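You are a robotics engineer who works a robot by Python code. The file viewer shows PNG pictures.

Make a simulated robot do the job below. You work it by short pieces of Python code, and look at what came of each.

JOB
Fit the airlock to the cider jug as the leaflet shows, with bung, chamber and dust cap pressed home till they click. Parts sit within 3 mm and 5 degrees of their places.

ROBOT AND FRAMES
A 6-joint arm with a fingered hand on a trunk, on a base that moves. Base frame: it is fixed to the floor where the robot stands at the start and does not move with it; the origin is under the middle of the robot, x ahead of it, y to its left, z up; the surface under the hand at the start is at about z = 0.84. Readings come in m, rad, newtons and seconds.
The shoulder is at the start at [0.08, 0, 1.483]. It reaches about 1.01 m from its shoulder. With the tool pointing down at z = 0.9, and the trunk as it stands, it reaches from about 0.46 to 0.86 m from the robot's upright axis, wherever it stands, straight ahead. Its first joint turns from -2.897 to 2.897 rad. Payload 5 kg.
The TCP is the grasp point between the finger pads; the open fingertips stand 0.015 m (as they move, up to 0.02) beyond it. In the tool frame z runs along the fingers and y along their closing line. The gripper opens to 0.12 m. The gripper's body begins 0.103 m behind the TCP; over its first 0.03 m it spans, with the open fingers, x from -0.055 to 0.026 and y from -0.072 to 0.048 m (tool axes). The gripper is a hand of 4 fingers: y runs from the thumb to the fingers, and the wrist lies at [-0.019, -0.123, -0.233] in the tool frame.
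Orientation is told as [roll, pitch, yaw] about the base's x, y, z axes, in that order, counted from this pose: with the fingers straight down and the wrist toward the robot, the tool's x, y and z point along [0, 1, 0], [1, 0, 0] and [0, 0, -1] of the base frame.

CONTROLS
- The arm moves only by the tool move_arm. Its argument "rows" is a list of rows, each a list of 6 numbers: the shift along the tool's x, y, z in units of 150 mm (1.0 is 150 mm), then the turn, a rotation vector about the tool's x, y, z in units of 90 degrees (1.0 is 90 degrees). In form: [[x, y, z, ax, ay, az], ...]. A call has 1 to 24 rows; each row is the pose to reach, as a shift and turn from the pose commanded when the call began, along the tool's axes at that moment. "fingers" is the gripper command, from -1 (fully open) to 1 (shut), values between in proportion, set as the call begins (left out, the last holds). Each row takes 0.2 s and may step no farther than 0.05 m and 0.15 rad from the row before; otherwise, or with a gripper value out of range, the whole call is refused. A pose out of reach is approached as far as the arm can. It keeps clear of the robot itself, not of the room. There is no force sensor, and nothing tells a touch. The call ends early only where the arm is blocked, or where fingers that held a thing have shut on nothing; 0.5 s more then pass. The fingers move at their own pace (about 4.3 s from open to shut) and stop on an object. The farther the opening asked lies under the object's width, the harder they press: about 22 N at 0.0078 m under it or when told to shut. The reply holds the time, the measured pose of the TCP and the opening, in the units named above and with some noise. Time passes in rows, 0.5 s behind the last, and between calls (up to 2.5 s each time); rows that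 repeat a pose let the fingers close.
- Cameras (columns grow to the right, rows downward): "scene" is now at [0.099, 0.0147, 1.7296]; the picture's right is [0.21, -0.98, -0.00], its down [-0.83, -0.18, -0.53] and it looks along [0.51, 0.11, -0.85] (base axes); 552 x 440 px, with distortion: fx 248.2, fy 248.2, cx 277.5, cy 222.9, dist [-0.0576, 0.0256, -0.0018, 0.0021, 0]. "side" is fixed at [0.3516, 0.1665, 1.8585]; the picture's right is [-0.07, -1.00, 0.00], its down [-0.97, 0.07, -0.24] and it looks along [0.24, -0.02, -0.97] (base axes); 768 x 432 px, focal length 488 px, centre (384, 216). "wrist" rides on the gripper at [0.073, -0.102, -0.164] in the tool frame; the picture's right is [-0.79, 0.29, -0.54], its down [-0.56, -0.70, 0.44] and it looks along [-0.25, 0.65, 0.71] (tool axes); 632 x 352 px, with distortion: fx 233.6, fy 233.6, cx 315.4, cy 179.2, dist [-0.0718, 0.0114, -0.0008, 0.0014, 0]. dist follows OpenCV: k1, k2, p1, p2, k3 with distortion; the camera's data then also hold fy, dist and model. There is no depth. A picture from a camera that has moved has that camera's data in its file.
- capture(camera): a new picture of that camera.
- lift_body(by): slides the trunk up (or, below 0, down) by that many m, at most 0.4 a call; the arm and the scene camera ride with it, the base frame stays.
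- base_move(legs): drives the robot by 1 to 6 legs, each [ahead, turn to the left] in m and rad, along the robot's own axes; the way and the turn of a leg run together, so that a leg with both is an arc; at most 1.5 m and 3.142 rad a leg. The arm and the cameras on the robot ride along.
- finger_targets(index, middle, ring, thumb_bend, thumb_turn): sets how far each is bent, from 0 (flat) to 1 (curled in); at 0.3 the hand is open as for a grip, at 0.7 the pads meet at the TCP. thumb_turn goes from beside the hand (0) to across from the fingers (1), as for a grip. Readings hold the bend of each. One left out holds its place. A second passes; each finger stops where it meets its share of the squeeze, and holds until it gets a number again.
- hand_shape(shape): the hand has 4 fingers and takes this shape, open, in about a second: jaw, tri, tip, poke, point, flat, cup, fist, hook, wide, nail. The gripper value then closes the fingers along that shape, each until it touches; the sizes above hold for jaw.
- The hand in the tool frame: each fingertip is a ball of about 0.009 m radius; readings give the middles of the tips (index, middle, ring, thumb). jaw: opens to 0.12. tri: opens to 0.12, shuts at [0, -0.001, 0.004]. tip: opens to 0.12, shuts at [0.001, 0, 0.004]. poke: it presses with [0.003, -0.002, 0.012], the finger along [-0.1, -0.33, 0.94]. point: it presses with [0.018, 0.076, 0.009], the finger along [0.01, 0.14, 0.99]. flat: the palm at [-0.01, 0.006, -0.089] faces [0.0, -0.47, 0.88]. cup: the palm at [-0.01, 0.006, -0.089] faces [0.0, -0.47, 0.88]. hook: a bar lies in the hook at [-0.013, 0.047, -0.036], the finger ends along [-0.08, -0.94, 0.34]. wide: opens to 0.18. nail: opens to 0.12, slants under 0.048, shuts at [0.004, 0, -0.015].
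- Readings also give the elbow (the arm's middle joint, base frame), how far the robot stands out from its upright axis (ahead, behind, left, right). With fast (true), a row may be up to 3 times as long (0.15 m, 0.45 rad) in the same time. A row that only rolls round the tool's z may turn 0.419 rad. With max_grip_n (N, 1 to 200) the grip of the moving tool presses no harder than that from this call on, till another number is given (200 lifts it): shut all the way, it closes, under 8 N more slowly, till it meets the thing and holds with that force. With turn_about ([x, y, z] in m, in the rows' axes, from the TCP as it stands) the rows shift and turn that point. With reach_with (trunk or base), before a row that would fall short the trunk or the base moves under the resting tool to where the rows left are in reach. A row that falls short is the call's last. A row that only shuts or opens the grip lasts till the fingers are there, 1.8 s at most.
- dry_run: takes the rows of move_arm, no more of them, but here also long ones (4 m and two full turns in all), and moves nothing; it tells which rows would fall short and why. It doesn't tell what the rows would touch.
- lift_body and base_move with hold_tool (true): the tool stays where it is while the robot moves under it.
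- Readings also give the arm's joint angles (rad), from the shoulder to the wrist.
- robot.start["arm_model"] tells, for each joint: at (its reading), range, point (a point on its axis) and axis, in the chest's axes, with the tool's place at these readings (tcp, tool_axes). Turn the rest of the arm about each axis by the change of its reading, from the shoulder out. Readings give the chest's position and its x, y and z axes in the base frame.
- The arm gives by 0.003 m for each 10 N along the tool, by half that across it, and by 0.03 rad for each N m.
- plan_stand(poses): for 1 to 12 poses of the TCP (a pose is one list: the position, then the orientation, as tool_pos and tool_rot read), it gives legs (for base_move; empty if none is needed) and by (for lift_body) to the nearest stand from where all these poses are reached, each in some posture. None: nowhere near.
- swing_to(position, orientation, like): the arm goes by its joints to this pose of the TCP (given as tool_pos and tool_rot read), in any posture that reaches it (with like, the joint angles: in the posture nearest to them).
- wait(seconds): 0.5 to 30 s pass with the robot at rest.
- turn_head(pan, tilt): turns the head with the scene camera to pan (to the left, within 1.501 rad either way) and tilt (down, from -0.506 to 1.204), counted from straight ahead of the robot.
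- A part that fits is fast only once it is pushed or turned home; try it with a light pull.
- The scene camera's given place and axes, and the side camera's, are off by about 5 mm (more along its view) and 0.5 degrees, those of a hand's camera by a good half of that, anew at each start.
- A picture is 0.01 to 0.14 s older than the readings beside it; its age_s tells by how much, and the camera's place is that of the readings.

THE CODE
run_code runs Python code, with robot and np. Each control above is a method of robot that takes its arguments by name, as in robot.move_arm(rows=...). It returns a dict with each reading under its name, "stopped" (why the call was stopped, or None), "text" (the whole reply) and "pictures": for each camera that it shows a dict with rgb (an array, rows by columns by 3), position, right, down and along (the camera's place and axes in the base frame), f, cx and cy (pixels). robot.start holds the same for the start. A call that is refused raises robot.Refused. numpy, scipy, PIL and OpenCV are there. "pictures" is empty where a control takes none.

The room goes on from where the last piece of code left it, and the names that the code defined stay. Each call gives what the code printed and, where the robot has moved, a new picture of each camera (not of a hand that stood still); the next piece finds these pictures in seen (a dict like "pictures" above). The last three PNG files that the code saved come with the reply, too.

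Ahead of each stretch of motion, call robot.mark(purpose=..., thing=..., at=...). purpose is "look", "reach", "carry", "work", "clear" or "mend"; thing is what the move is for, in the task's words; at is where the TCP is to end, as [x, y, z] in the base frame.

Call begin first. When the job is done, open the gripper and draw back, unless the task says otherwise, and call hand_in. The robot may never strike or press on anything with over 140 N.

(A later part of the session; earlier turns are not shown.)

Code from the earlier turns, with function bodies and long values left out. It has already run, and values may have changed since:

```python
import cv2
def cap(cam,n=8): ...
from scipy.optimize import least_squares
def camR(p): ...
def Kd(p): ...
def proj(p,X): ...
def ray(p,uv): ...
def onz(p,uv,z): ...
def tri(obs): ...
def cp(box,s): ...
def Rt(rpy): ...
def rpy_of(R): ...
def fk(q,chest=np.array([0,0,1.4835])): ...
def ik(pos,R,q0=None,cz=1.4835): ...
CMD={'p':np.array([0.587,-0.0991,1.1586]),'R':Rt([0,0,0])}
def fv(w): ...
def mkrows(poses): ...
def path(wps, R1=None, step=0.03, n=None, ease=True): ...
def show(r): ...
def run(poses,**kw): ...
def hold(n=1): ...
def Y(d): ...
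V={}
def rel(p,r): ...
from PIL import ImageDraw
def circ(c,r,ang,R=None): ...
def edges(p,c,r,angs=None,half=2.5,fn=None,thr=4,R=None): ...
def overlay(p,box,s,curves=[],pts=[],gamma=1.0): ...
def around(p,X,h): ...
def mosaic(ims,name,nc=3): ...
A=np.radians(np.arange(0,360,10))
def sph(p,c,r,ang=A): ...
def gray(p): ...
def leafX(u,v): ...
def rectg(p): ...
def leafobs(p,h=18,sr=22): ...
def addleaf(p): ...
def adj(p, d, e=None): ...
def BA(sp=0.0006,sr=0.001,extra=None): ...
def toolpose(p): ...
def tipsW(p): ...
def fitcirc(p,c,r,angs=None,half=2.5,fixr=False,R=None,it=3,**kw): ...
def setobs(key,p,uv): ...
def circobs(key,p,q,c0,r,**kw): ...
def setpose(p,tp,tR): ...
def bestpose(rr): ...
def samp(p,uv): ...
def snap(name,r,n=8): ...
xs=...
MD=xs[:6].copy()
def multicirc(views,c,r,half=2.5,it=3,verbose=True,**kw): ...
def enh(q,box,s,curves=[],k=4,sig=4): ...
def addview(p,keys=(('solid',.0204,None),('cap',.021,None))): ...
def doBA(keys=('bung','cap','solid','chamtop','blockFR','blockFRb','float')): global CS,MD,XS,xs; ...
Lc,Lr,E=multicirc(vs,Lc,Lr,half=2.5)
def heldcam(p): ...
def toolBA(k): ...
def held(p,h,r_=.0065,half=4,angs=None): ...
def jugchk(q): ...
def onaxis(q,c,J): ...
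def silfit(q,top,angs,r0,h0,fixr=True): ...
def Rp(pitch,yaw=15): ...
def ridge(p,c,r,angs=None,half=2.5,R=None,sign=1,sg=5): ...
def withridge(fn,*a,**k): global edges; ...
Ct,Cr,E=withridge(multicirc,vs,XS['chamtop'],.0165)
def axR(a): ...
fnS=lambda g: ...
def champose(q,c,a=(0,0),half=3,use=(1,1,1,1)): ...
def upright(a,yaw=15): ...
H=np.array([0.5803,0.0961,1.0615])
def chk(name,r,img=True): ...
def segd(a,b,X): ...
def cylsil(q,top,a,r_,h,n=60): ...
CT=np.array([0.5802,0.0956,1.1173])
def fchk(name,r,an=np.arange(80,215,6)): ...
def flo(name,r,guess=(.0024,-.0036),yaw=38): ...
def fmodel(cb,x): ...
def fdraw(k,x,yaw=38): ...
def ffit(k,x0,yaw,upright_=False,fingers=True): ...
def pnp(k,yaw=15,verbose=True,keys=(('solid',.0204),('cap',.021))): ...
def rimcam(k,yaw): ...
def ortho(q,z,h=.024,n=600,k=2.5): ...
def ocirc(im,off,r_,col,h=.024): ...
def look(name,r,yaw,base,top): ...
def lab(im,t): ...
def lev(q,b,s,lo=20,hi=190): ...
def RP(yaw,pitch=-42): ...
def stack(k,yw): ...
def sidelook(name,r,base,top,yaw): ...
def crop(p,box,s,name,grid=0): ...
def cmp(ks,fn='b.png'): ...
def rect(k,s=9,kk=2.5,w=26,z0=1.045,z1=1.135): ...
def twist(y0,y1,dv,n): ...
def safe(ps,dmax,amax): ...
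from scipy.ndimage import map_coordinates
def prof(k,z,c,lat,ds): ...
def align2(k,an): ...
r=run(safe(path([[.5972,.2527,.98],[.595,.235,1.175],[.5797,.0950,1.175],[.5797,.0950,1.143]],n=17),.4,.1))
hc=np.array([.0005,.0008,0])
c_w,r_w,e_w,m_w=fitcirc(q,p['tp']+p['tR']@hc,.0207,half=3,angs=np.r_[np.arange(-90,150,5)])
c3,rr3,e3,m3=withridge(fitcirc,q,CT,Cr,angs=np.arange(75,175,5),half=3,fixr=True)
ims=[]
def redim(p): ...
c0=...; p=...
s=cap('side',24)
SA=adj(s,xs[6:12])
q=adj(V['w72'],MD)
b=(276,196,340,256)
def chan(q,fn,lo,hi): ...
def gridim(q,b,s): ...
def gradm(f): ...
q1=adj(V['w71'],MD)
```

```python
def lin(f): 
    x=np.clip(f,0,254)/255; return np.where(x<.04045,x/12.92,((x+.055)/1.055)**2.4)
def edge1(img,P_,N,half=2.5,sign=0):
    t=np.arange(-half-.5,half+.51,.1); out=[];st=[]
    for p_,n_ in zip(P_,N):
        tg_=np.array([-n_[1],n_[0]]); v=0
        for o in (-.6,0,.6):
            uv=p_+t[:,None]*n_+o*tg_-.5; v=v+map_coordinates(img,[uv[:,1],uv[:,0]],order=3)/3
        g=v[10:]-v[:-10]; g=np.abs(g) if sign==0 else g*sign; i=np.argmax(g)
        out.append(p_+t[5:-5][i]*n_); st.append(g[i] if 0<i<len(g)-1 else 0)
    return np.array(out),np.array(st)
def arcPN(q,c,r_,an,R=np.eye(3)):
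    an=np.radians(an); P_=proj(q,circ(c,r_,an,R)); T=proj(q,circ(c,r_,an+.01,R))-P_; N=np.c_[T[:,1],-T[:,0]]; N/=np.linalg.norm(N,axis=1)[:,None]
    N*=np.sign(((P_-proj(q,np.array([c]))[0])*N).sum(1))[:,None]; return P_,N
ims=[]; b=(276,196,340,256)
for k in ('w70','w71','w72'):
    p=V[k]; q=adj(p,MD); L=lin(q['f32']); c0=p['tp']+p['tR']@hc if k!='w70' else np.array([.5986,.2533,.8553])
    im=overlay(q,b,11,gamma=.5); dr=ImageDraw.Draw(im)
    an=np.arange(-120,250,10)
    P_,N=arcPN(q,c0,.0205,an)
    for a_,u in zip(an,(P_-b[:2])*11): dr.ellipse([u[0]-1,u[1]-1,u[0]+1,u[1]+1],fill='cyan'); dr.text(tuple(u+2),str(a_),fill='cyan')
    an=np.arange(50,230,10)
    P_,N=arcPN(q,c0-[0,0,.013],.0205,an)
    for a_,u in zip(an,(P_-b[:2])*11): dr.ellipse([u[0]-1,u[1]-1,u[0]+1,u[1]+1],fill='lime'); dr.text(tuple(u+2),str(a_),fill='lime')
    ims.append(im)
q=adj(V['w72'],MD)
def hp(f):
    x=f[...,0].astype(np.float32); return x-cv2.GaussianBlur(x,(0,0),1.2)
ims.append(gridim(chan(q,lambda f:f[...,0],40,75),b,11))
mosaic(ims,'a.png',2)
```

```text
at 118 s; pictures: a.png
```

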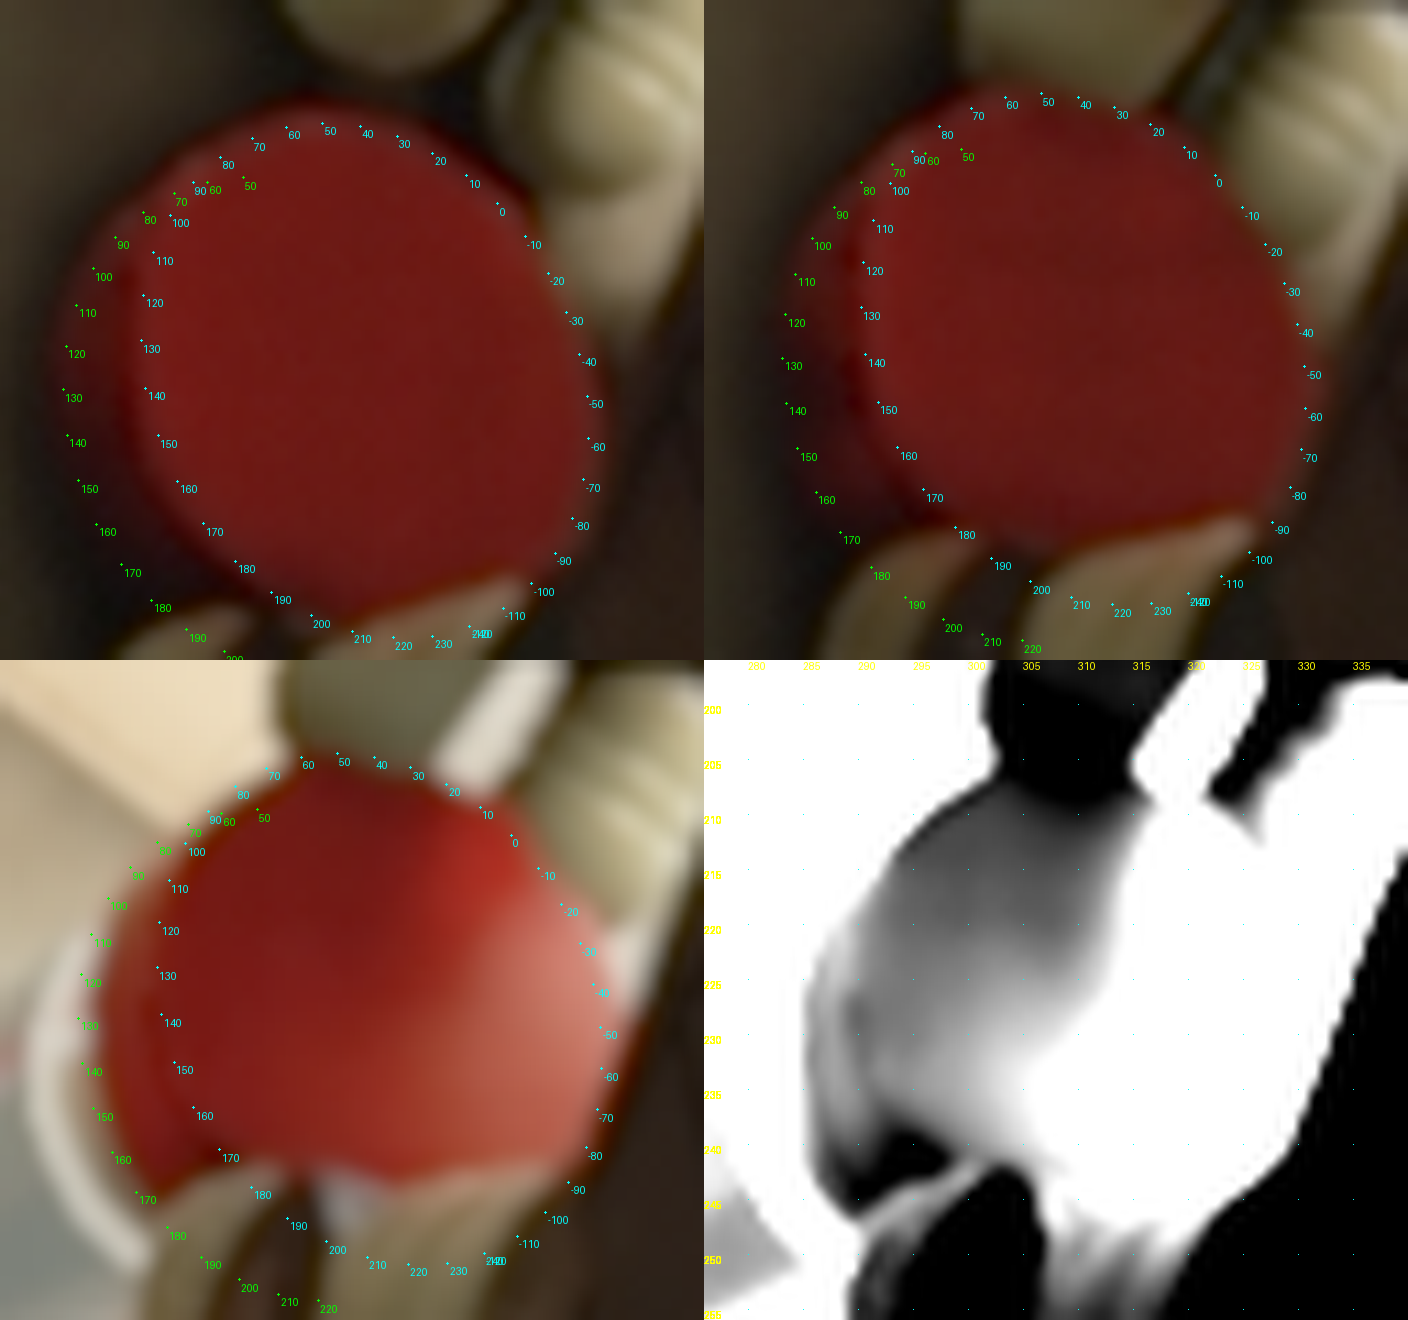

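```python
def capedges(k,c0,segs):
    q=adj(V[k],MD); L=lin(q['f32']); E=[]
    for (lvl,an,ch,sg) in segs:
        P_,N=arcPN(q,c0-[0,0,.013*lvl],.0205,np.array(an,float))
        img={'r':L[...,0],'g':L[...,1],'b':L[...,2],'rg':L[...,0]-1.35*L[...,1]}[ch]
        e,st=edge1(img,P_,N,2.5,sg); E.append((lvl,e[st>0]))
    return q,E
def capfit(k,c0,segs,free,x0,prior=None):
    q,E=capedges(k,c0,segs); x0=np.array(x0,float); AA=np.radians(np.arange(0,360,.5))
    def full(v): x=x0.copy(); x[free]=v; return x
    def curves(x):
        R=axR(np.radians(x[3:5])); c=c0+x[:3]/1000
        return [proj(q,circ(c-R[:,2]*x[6]/1000*l,x[5]/1000,AA,R)) for l in (0,1)]
    def res(v):
        x=full(v); cs=curves(x); out=[]
        for l,e in E:
            for u in e: out.append(cv2.pointPolygonTest((cs[l]*20).astype(np.float32),(float(u[0]*20),float(u[1]*20)),True)/20/.3)
        if prior is not None: out+=list(prior(x))
        return np.array(out)
    def jac(v): return np.array([(res(v+d_)-res(v-d_))/.1 for d_ in np.eye(len(v))*.05]).T
    s=least_squares(res,x0[free],jac,loss='soft_l1'); x=full(s.x); sd=np.sqrt(np.diag(np.linalg.inv(s.jac.T@s.jac)))
    print(k,'x',x.round(2),'sd',sd.round(2),'rms px',(.3*np.sqrt(np.mean(s.fun**2))).round(2))
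    im=overlay(q,b,11,gamma=.5); dr=ImageDraw.Draw(im)
    for cv_,col in zip(curves(x),('cyan','lime')):
        for u in (cv_[::12]-b[:2])*11: dr.ellipse([u[0]-1,u[1]-1,u[0]+1,u[1]+1],fill=col)
    for l,e in E:
        for u in (e-b[:2])*11: dr.ellipse([u[0]-2,u[1]-2,u[0]+2,u[1]+2],fill='yellow')
    return x,im
rg=lambda a,b_,s=4:list(range(a,b_,s))
x70,i0=capfit('w70',np.array([.5986,.2533,.8553]),[(0,rg(-90,72),'rg',-1),(0,rg(105,190),'rg',-1),(1,rg(80,140),'rg',-1)],[0,1,5,6],[0,0,0,0,0,20.5,13])
_,i1=capfit('w70',np.array([.5986,.2533,.8553]),[(0,rg(-40,72),'rg',-1),(0,rg(150,172),'rg',-1),(1,rg(80,140),'rg',-1)],[0,1,3,4],x70)
p=V['w71']; x71,i2=capfit('w71',p['tp']+p['tR']@hc,[(0,rg(-50,22),'rg',-1),(0,rg(62,74),'rg',-1),(0,rg(105,172),'rg',-1),(1,rg(80,160),'rg',-1)],[0,1,3,4],x70)
p=V['w72']; S72=[(0,rg(-40,22),'rg',-1),(0,rg(62,72),'rg',-1),(0,rg(152,174),'rg',-1),(1,rg(60,172),'rg',-1)]
x72,i3=capfit('w72',p['tp']+p['tR']@hc,S72,[0,1,3,4],x70)
S72b=[(0,rg(-40,-22),'b',1),(0,rg(10,22),'b',1),(0,rg(66,72),'b',1),(0,rg(152,174),'rg',-1),(1,rg(60,120),'b',1),(1,rg(140,172),'rg',-1)]
x72b,i4=capfit('w72',p['tp']+p['tR']@hc,S72b,[0,1,3,4],x70)
mosaic([i0,i2,i3,i4],'a.png',2)
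```

```text
w70 x [-0.01 -0.03  0.    0.    0.   20.62 13.44] sd [0.07 0.07 0.05 0.35] rms px 0.45
w70 x [ 0.19  0.6   0.    0.95  5.32 20.62 13.44] sd [0.12 0.28 0.53 1.62] rms px 0.36
w71 x [ 0.65 -0.26  0.    0.61  3.57 20.62 13.44] sd [0.12 0.12 0.53 0.78] rms px 0.46
w72 x [ 1.2   0.91  0.   -0.66  3.94 20.62 13.44] sd [0.18 0.35 0.73 1.78] rms px 0.65
w72 x [ 1.18 -0.11  0.   -1.91  0.85 20.62 13.44] sd [0.17 0.2  0.71 1.22] rms px 0.79
at 118 s; pictures: a.png
```

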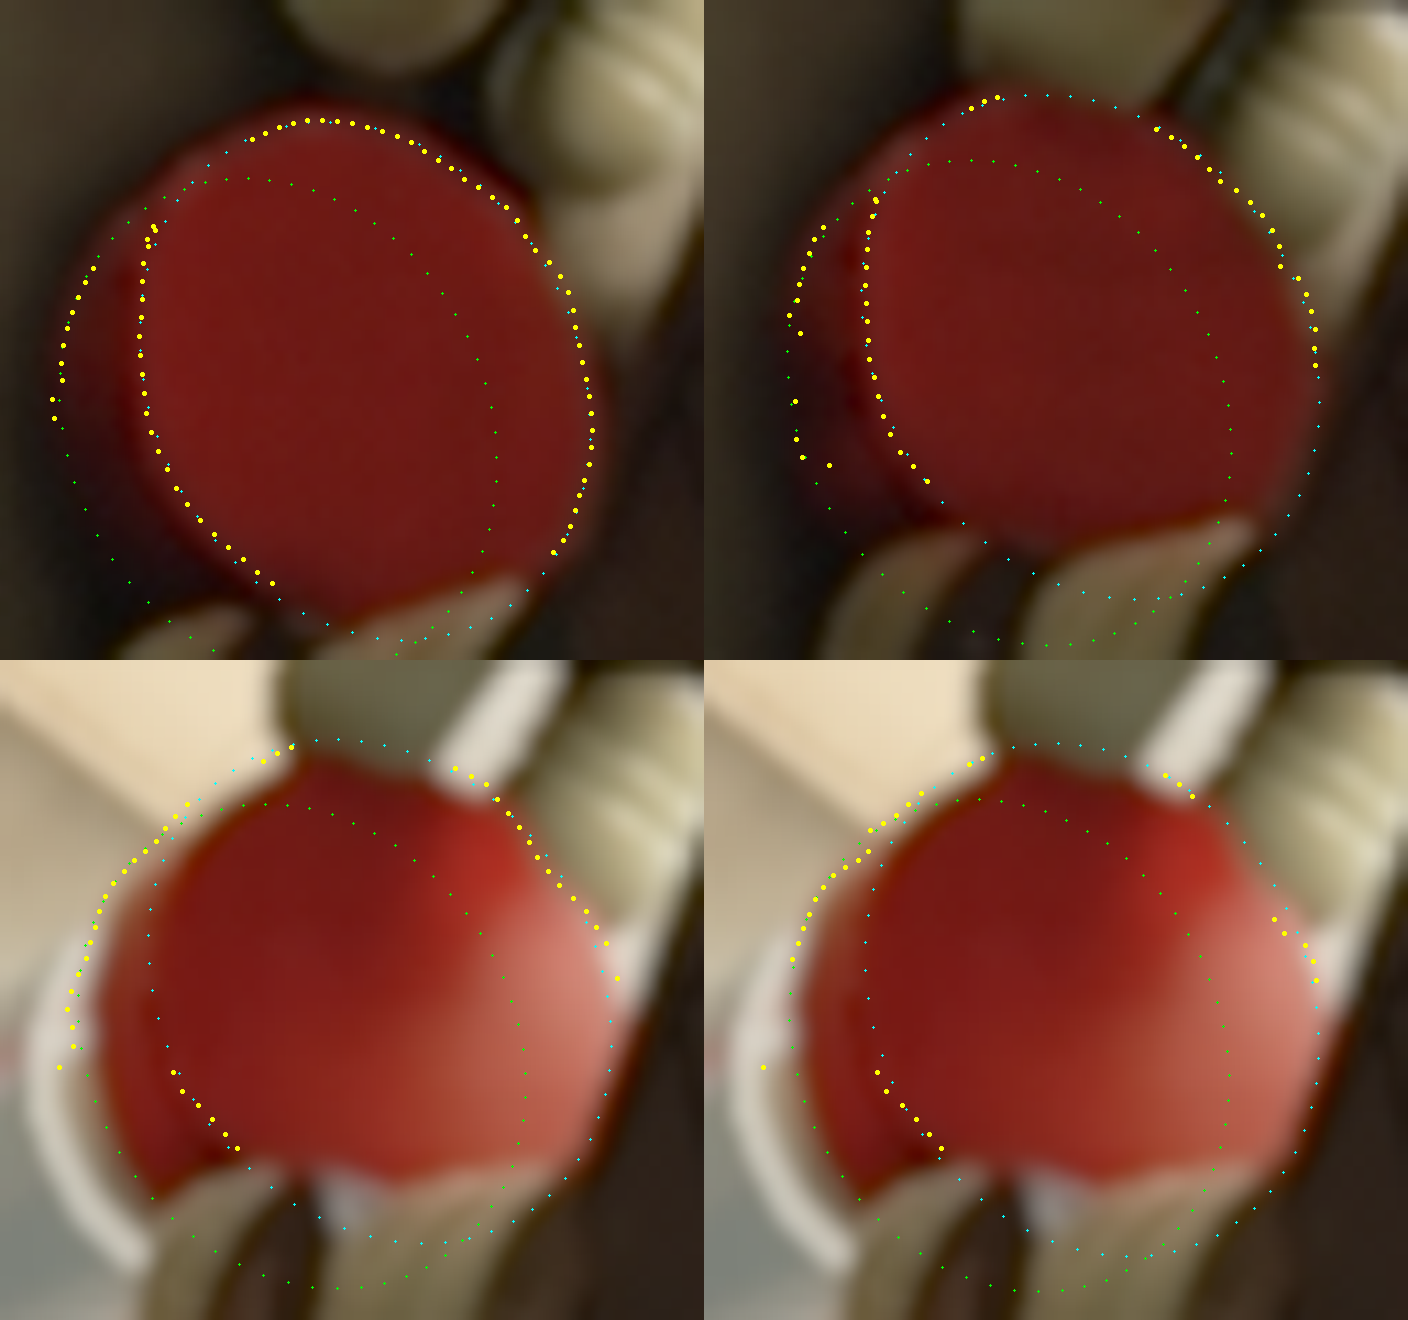

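```python
p=V['w72']; q=adj(p,MD)
c3,rr3,e3,m3=withridge(fitcirc,q,CT,Cr,angs=np.arange(105,190,3),half=2,fixr=True); print('rim',c3,m3)
c4,rr4,e4,m4=withridge(fitcirc,q,np.r_[CT[:2],1.0632],.0168,angs=np.arange(80,235,4),half=2); print('foot ring',c4,rr4,m4)
c5,rr5,e5,m5=fitcirc(q,np.r_[CT[:2],1.0595],.0178,angs=np.arange(85,235,5),half=2,fixr=True); print('foot',c5,rr5,m5)
try: pnp('w72',15,keys=(('solid',.0204),))
except Exception as e: print(e)
bb=around(q,CT-[0,0,.02],45)
mosaic([overlay(q,bb,8,[circ(c3,Cr,A),circ(c4,rr4,A)],[e3,e4,e5],gamma=.8),enh(q,bb,8,k=3,sig=3)],'a.png',2)
```

```text
rim [0.5797 0.0957 1.1173] 0.08933969095195268
foot ring [0.5802 0.0955 1.0632] 0.016838839006004053 0.09945814383439944
foot [0.5811 0.0955 1.0595] 0.0178 0.18659837385522418
w72 tool [0.5803 0.0951 1.1435] best [0.5798 0.0948 1.143 ] cmdz 1.143 pitch -0.0012 rim [0.5806 0.0961] ball [0.0213 0.0166 1.1382]
at 118 s; pictures: a.png
```

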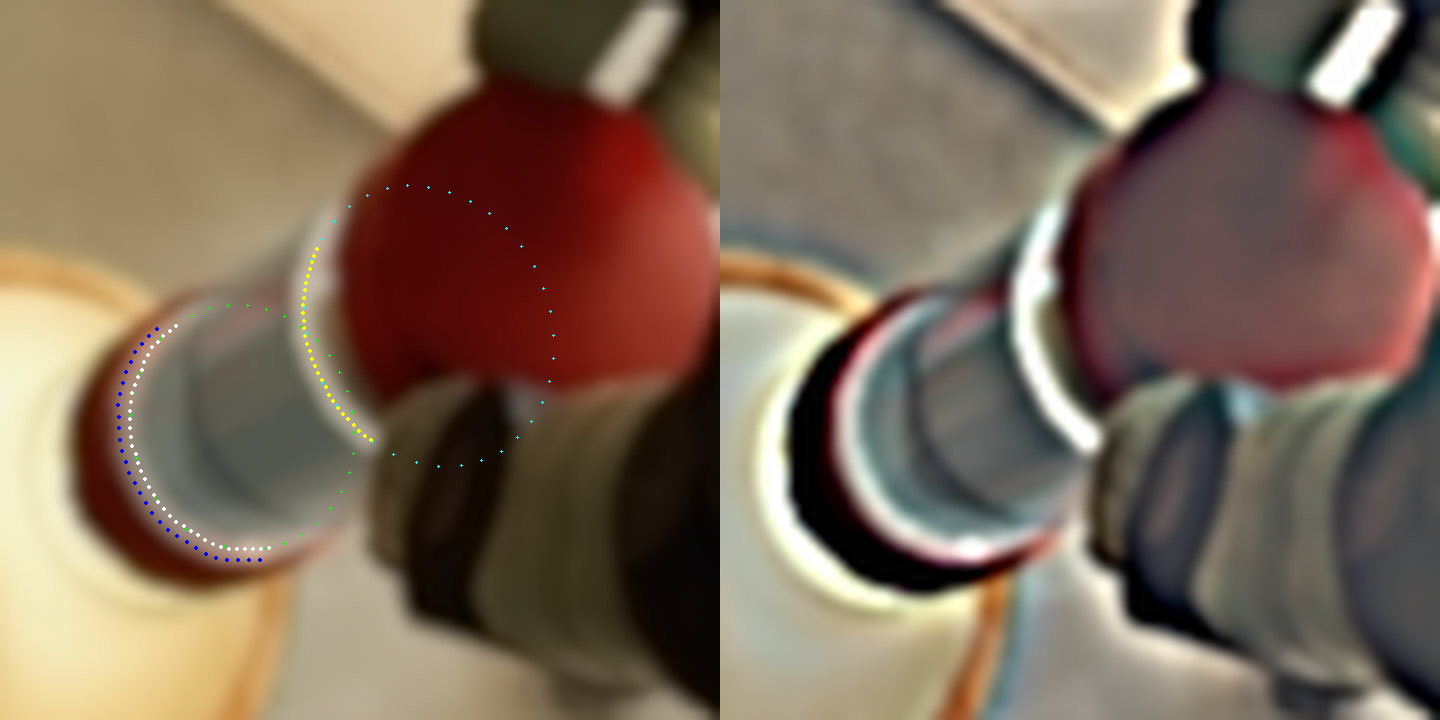

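```python
tg=np.array([.5781,.0950,1.1325])
r=run([(tg+[.0003,0,.004],Y(15)),(tg,Y(15))])
hc=np.array([.0002,.0016,0])
def capcheck(name,r):
    p=snap(name,r,24); q=adj(p,MD); c0=p['tp']+p['tR']@hc
    c4,rr4,e4,m4=withridge(fitcirc,q,np.r_[CT[:2],1.0632],.0168,angs=np.arange(85,225,4),half=2,fixr=True); print('foot ring',c4,round(m4,2),'cap',c0,'cap-foot mm',((c0-c4)[:2]*1000).round(1))
    s=cap('side',12); SA=adj(s,xs[6:12]); p['side']=SA
    bb=around(q,CT-[0,0,.015],45)
    mosaic([overlay(q,bb,7,gamma=.6),overlay(q,bb,7,[circ(c0,.0206,A),circ(c0-[0,0,.0134],.0206,A),circ(np.r_[c4[:2],CT[2]],Cr,A),circ(np.r_[c4[:2],1.0845],.0178,A)],[e4],gamma=.6),overlay(SA,around(SA,CT,30),10,gamma=.6),overlay(SA,around(SA,CT,30),10,[circ(np.r_[CT[:2],c0[2]],.0206,A),circ(np.r_[CT[:2],c0[2]-.0134],.0206,A)],gamma=.6)],'a.png',2)
capcheck('w73',r)
```

```text
t 118.7 stopped None pos [0.5789, 0.0945, 1.1314] rot [-0.004, -0.002, 0.264] w 0.0337
  cmd [0.5781 0.095  1.1325] [0.     0.     0.2618] err mm [ 0.8 -0.5 -1.1]
  tips [[0.0114, 0.0254, 0.0053], [-0.0122, 0.0257, 0.0035], [-0.0325, -0.0052, -0.0783], [0.0001, -0.0266, 0.0036]] bend [0.59, 0.59, 1.0, 0.59, 1.0] chest [-0.0007, -0.0001, 1.5208] q [-0.115, 0.239, 0.0, 2.183, 0.089, -1.782, -0.101]
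  tool best [0.5784 0.0946 1.1314] [-0.003  -0.0003  0.2634] given [0.58   0.0954 1.1301] [-0.0015 -0.0001  0.2648]
foot ring [0.5802 0.0959 1.0632] 0.1 cap [0.5799 0.0952 1.1314] cap-foot mm [-0.3 -0.7]
at 119 s; pictures: scene, wrist, side, a.png
```

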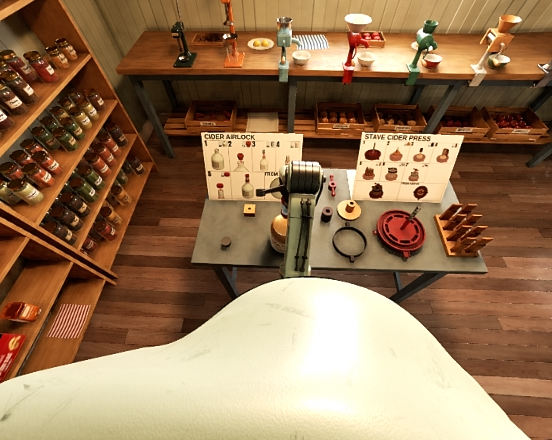

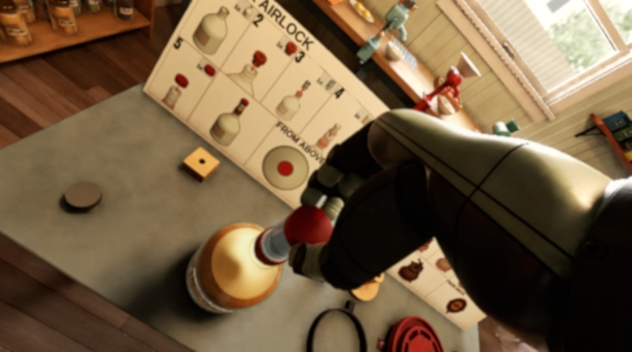

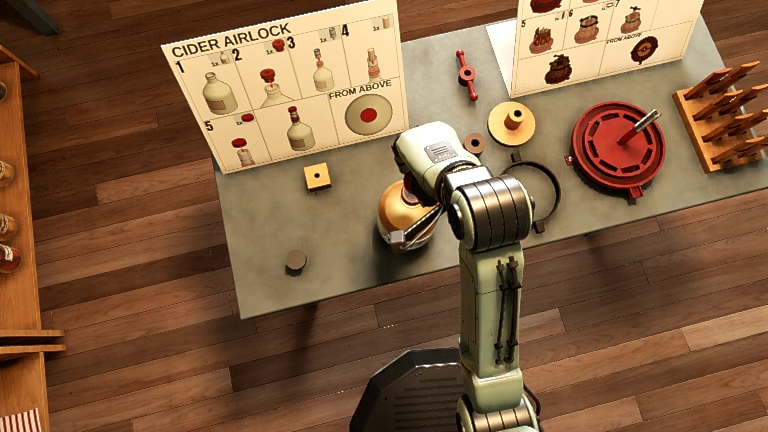

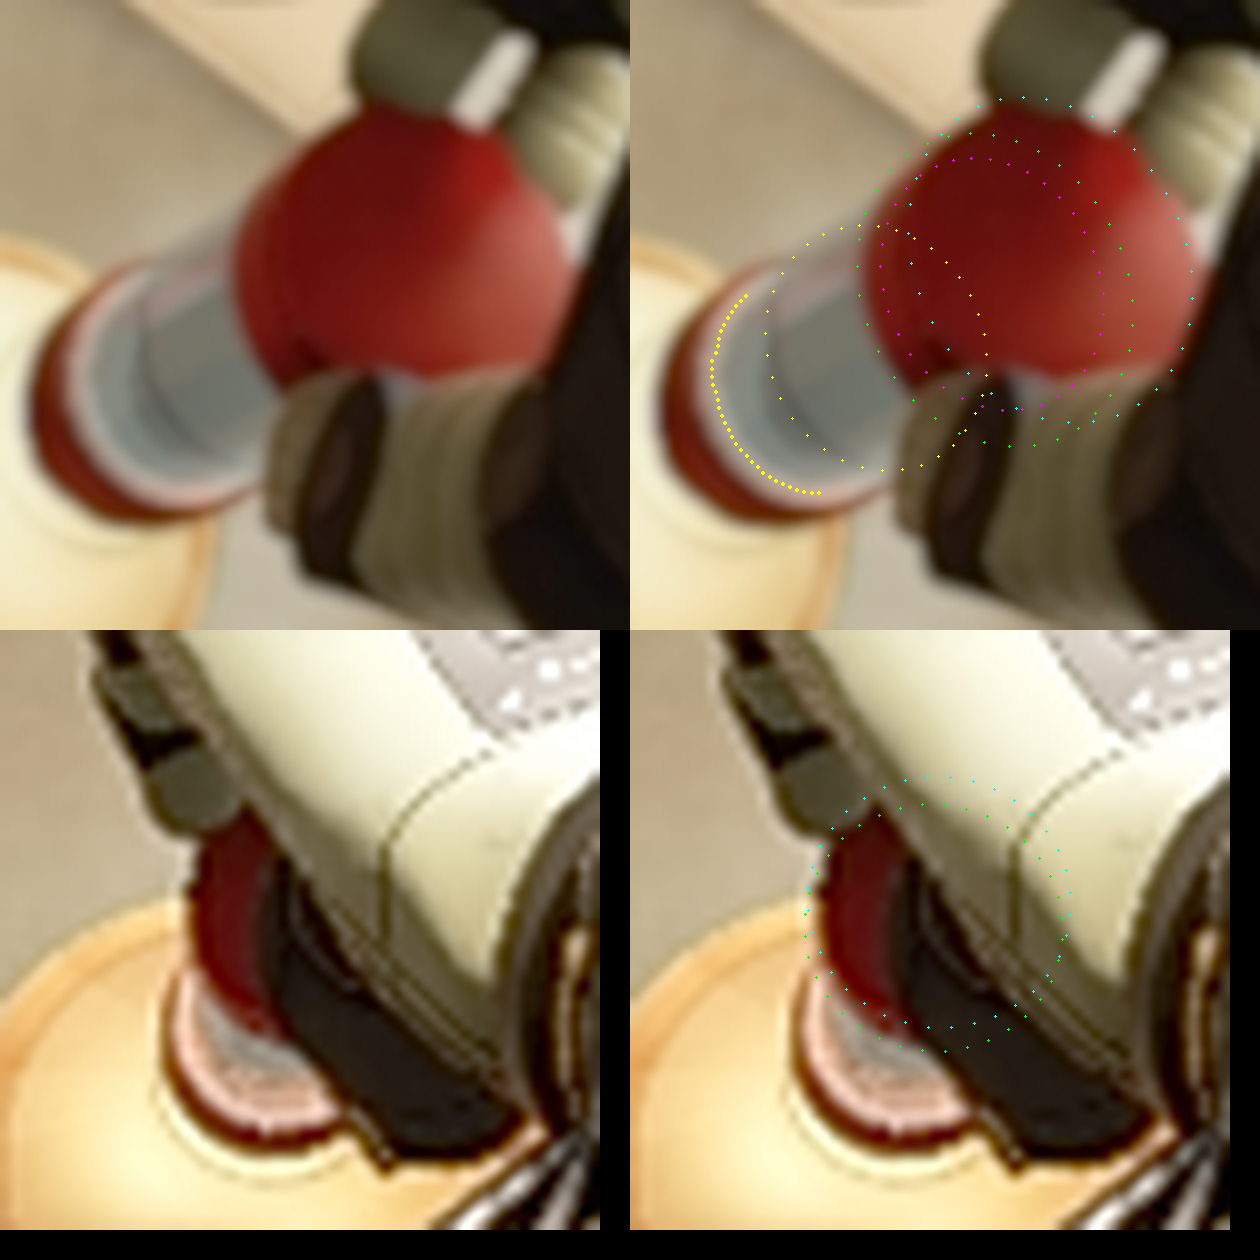

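```python
tg=np.array([.5782,.0955,1.1205])
r=run([(tg+[0,0,d_],Y(15)) for d_ in (.0105,.0075,.0035,0)])
capcheck('w74',r)
```

```text
t 119.8 stopped None pos [0.5793, 0.0954, 1.1189] rot [-0.001, -0.002, 0.264] w 0.0346
  cmd [0.5782 0.0955 1.1205] [0.     0.     0.2618] err mm [ 1.1 -0.1 -1.6]
  tips [[0.0112, 0.0264, 0.0041], [-0.0122, 0.0257, 0.0035], [-0.0325, -0.0052, -0.0783], [-0.002, -0.0264, 0.0034]] bend [0.59, 0.59, 1.0, 0.58, 1.0] chest [0.0007, 0.0, 1.5203] q [-0.115, 0.218, 0.0, 2.171, 0.089, -1.745, -0.103]
  tool best [0.5787 0.0952 1.1196] [-0.0012 -0.0023  0.2631] given [0.5795 0.0964 1.119 ] [-0.0022 -0.0017  0.2635]
foot ring [0.5807 0.0951 1.0632] 0.1 cap [0.5802 0.0958 1.1196] cap-foot mm [-0.4  0.7]
at 120 s; pictures: scene, wrist, side, a.png
```

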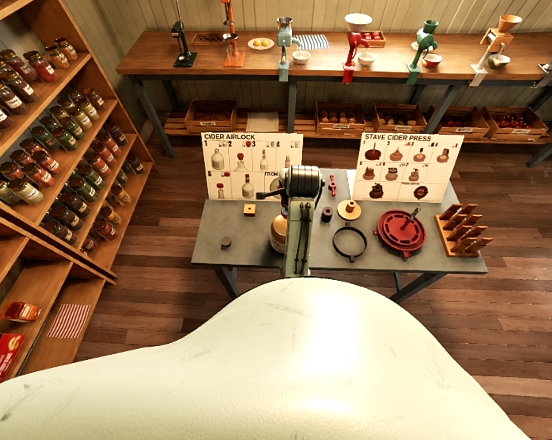

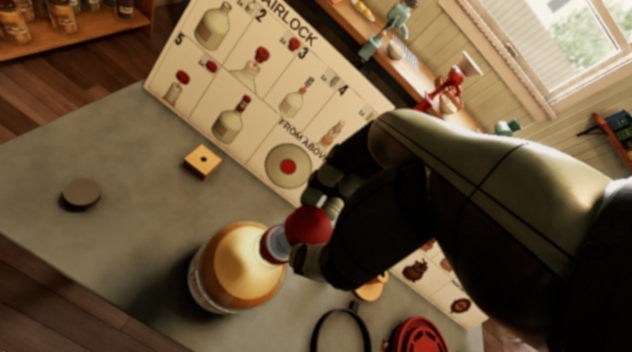

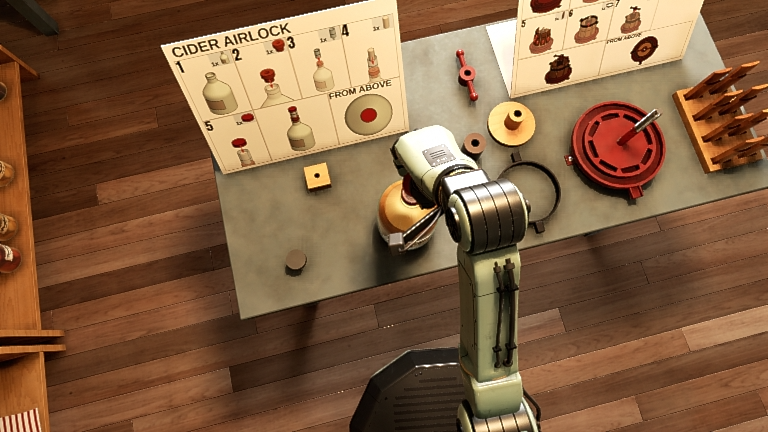

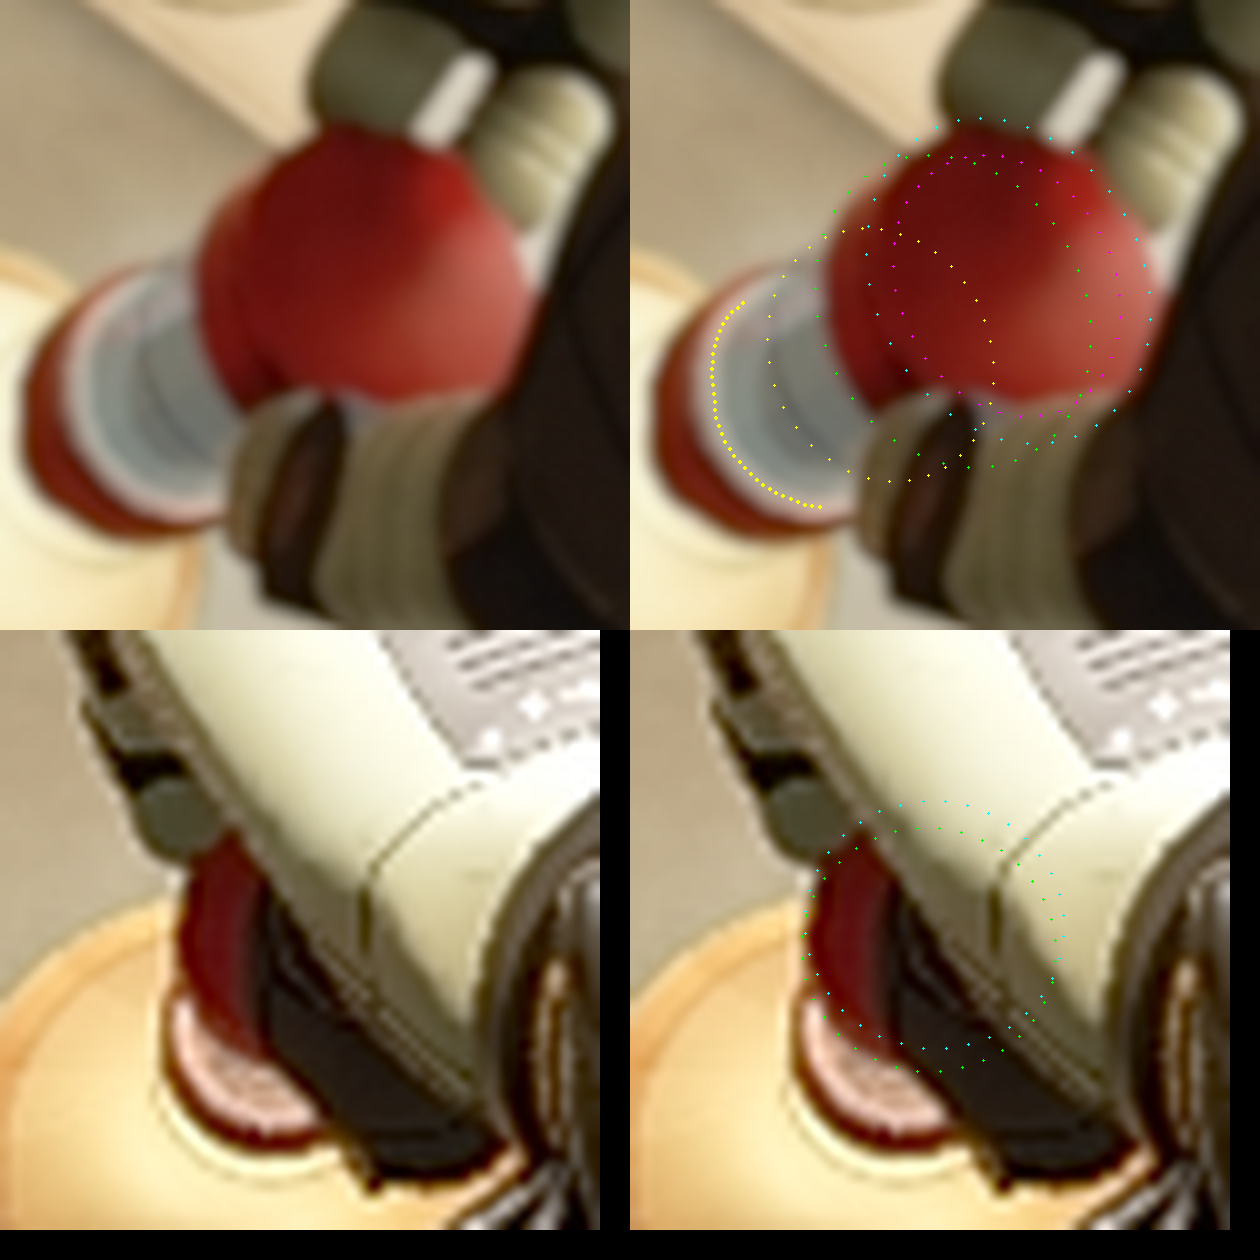

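```python
snap('w74',r,80); ims=[]
for k in ('w72','w73','w74'):
    q=adj(V[k],MD)
    c4,rr4,e4,m4=withridge(fitcirc,q,np.r_[CT[:2],1.0632],.0168,angs=np.arange(85,225,4),half=2,fixr=True)
    g=(c4-CT)[:2]; ims.append(ocirc(ocirc(ortho(q,1.0632,k=4),g+[.0005,-.0018],.0114,'cyan'),g,.0168,'yellow').resize((480,480)))
    bb=fitcirc(q,H-[0,0,.0146],.0204,angs=np.arange(100,215,5),fixr=True)[0]
    jc=fitcirc(q,Lc,Lr,angs=np.arange(50,220,5),fixr=True)[0]
    print(k,'ring',c4[:2],'bung',bb[:2],'jug',jc[:2])
for k in ('w72','w73','w74'):
    q=adj(V[k],MD); ims.append(ortho(q,1.0632,k=2).resize((480,480)))
for k in ('w72','w73','w74'):
    q=adj(V[k],MD); ims.append(overlay(chan(q,lambda f:f.mean(-1),80,150),around(q,CT-[0,0,.05],20),12))
mosaic(ims,'a.png',3)
```

```text
tool best [0.5787 0.0952 1.1196] [-0.0012 -0.0023  0.2631] given [0.5795 0.0964 1.119 ] [-0.0022 -0.0017  0.2635]
w72 ring [0.5802 0.0956] bung [0.5799 0.0955] jug [0.579  0.0953]
w73 ring [0.5802 0.0959] bung [0.5797 0.096 ] jug [0.5788 0.0954]
w74 ring [0.5807 0.0951] bung [0.5802 0.0952] jug [0.5793 0.0951]
at 120 s; pictures: a.png
```

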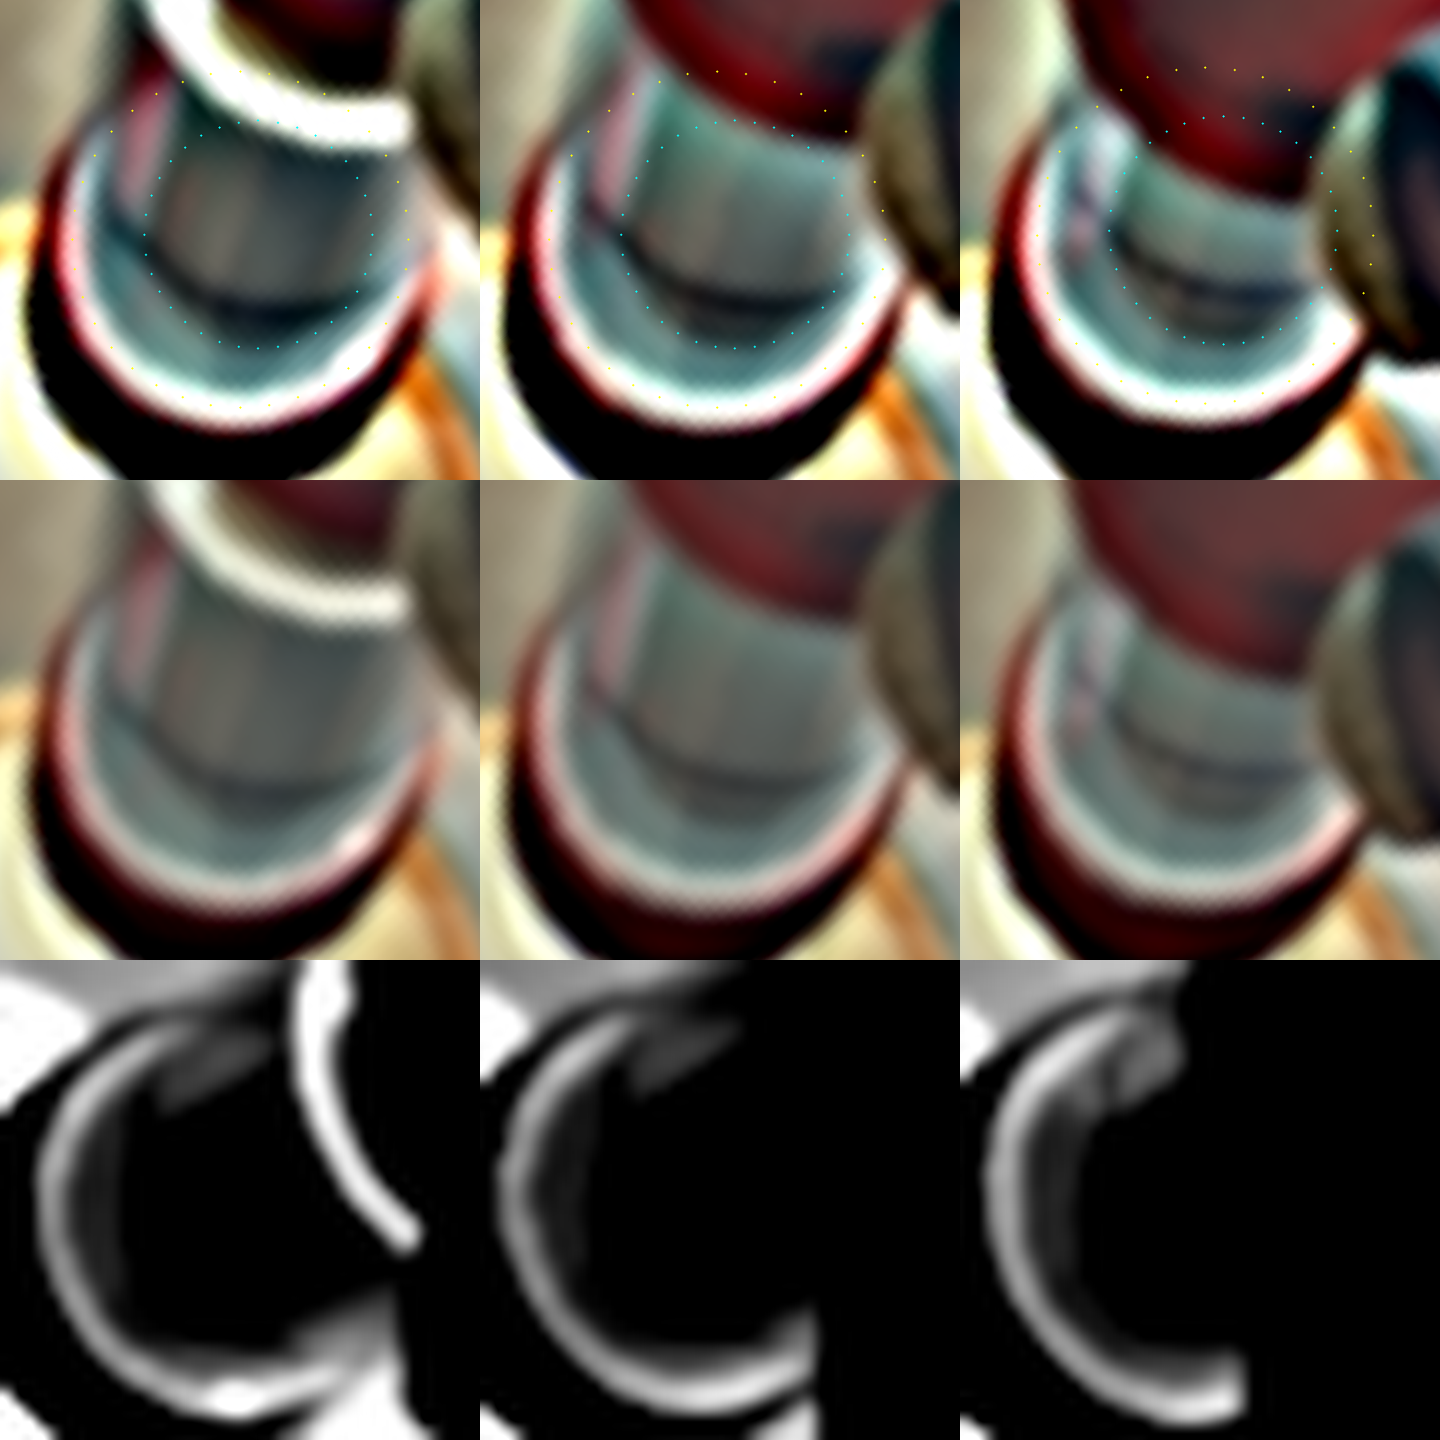

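```python
p0=CMD['p'].copy(); dv=np.array([-.0015,-.0004,-.0122])
robot.mark(purpose='work',thing='dust cap',at=[float(p0[0]),float(p0[1]),1.117])
ps=[(p0+dv*u,Rp(.016*u,15)) for u in (.22,.46,.68,.87,1)]
r=run(safe(ps,.02,.05))
capcheck('w75',r)
```

```text
t 121.2 stopped None pos [0.5785, 0.096, 1.1163] rot [0.001, -0.002, 0.264] w 0.0354
  cmd [0.5767 0.0951 1.1083] [0.     0.016  0.2618] err mm [1.8 0.9 8. ]
  tips [[0.0112, 0.0264, 0.0041], [-0.0122, 0.0257, 0.0035], [-0.0325, -0.0052, -0.0783], [-0.0008, -0.0258, 0.0032]] bend [0.59, 0.59, 1.0, 0.58, 1.0] chest [-0.0009, -0.0, 1.5203] q [-0.115, 0.215, 0.0, 2.161, 0.091, -1.733, -0.105]
  tool best [0.579  0.0958 1.1163] [ 0.0003 -0.002   0.2643] given [0.5795 0.0962 1.116 ] [0.001  0.     0.2657]
foot ring [0.5809 0.0958 1.0632] 0.01 cap [0.5805 0.0964 1.1163] cap-foot mm [-0.5  0.6]
at 121 s; pictures: scene, wrist, side, a.png
```

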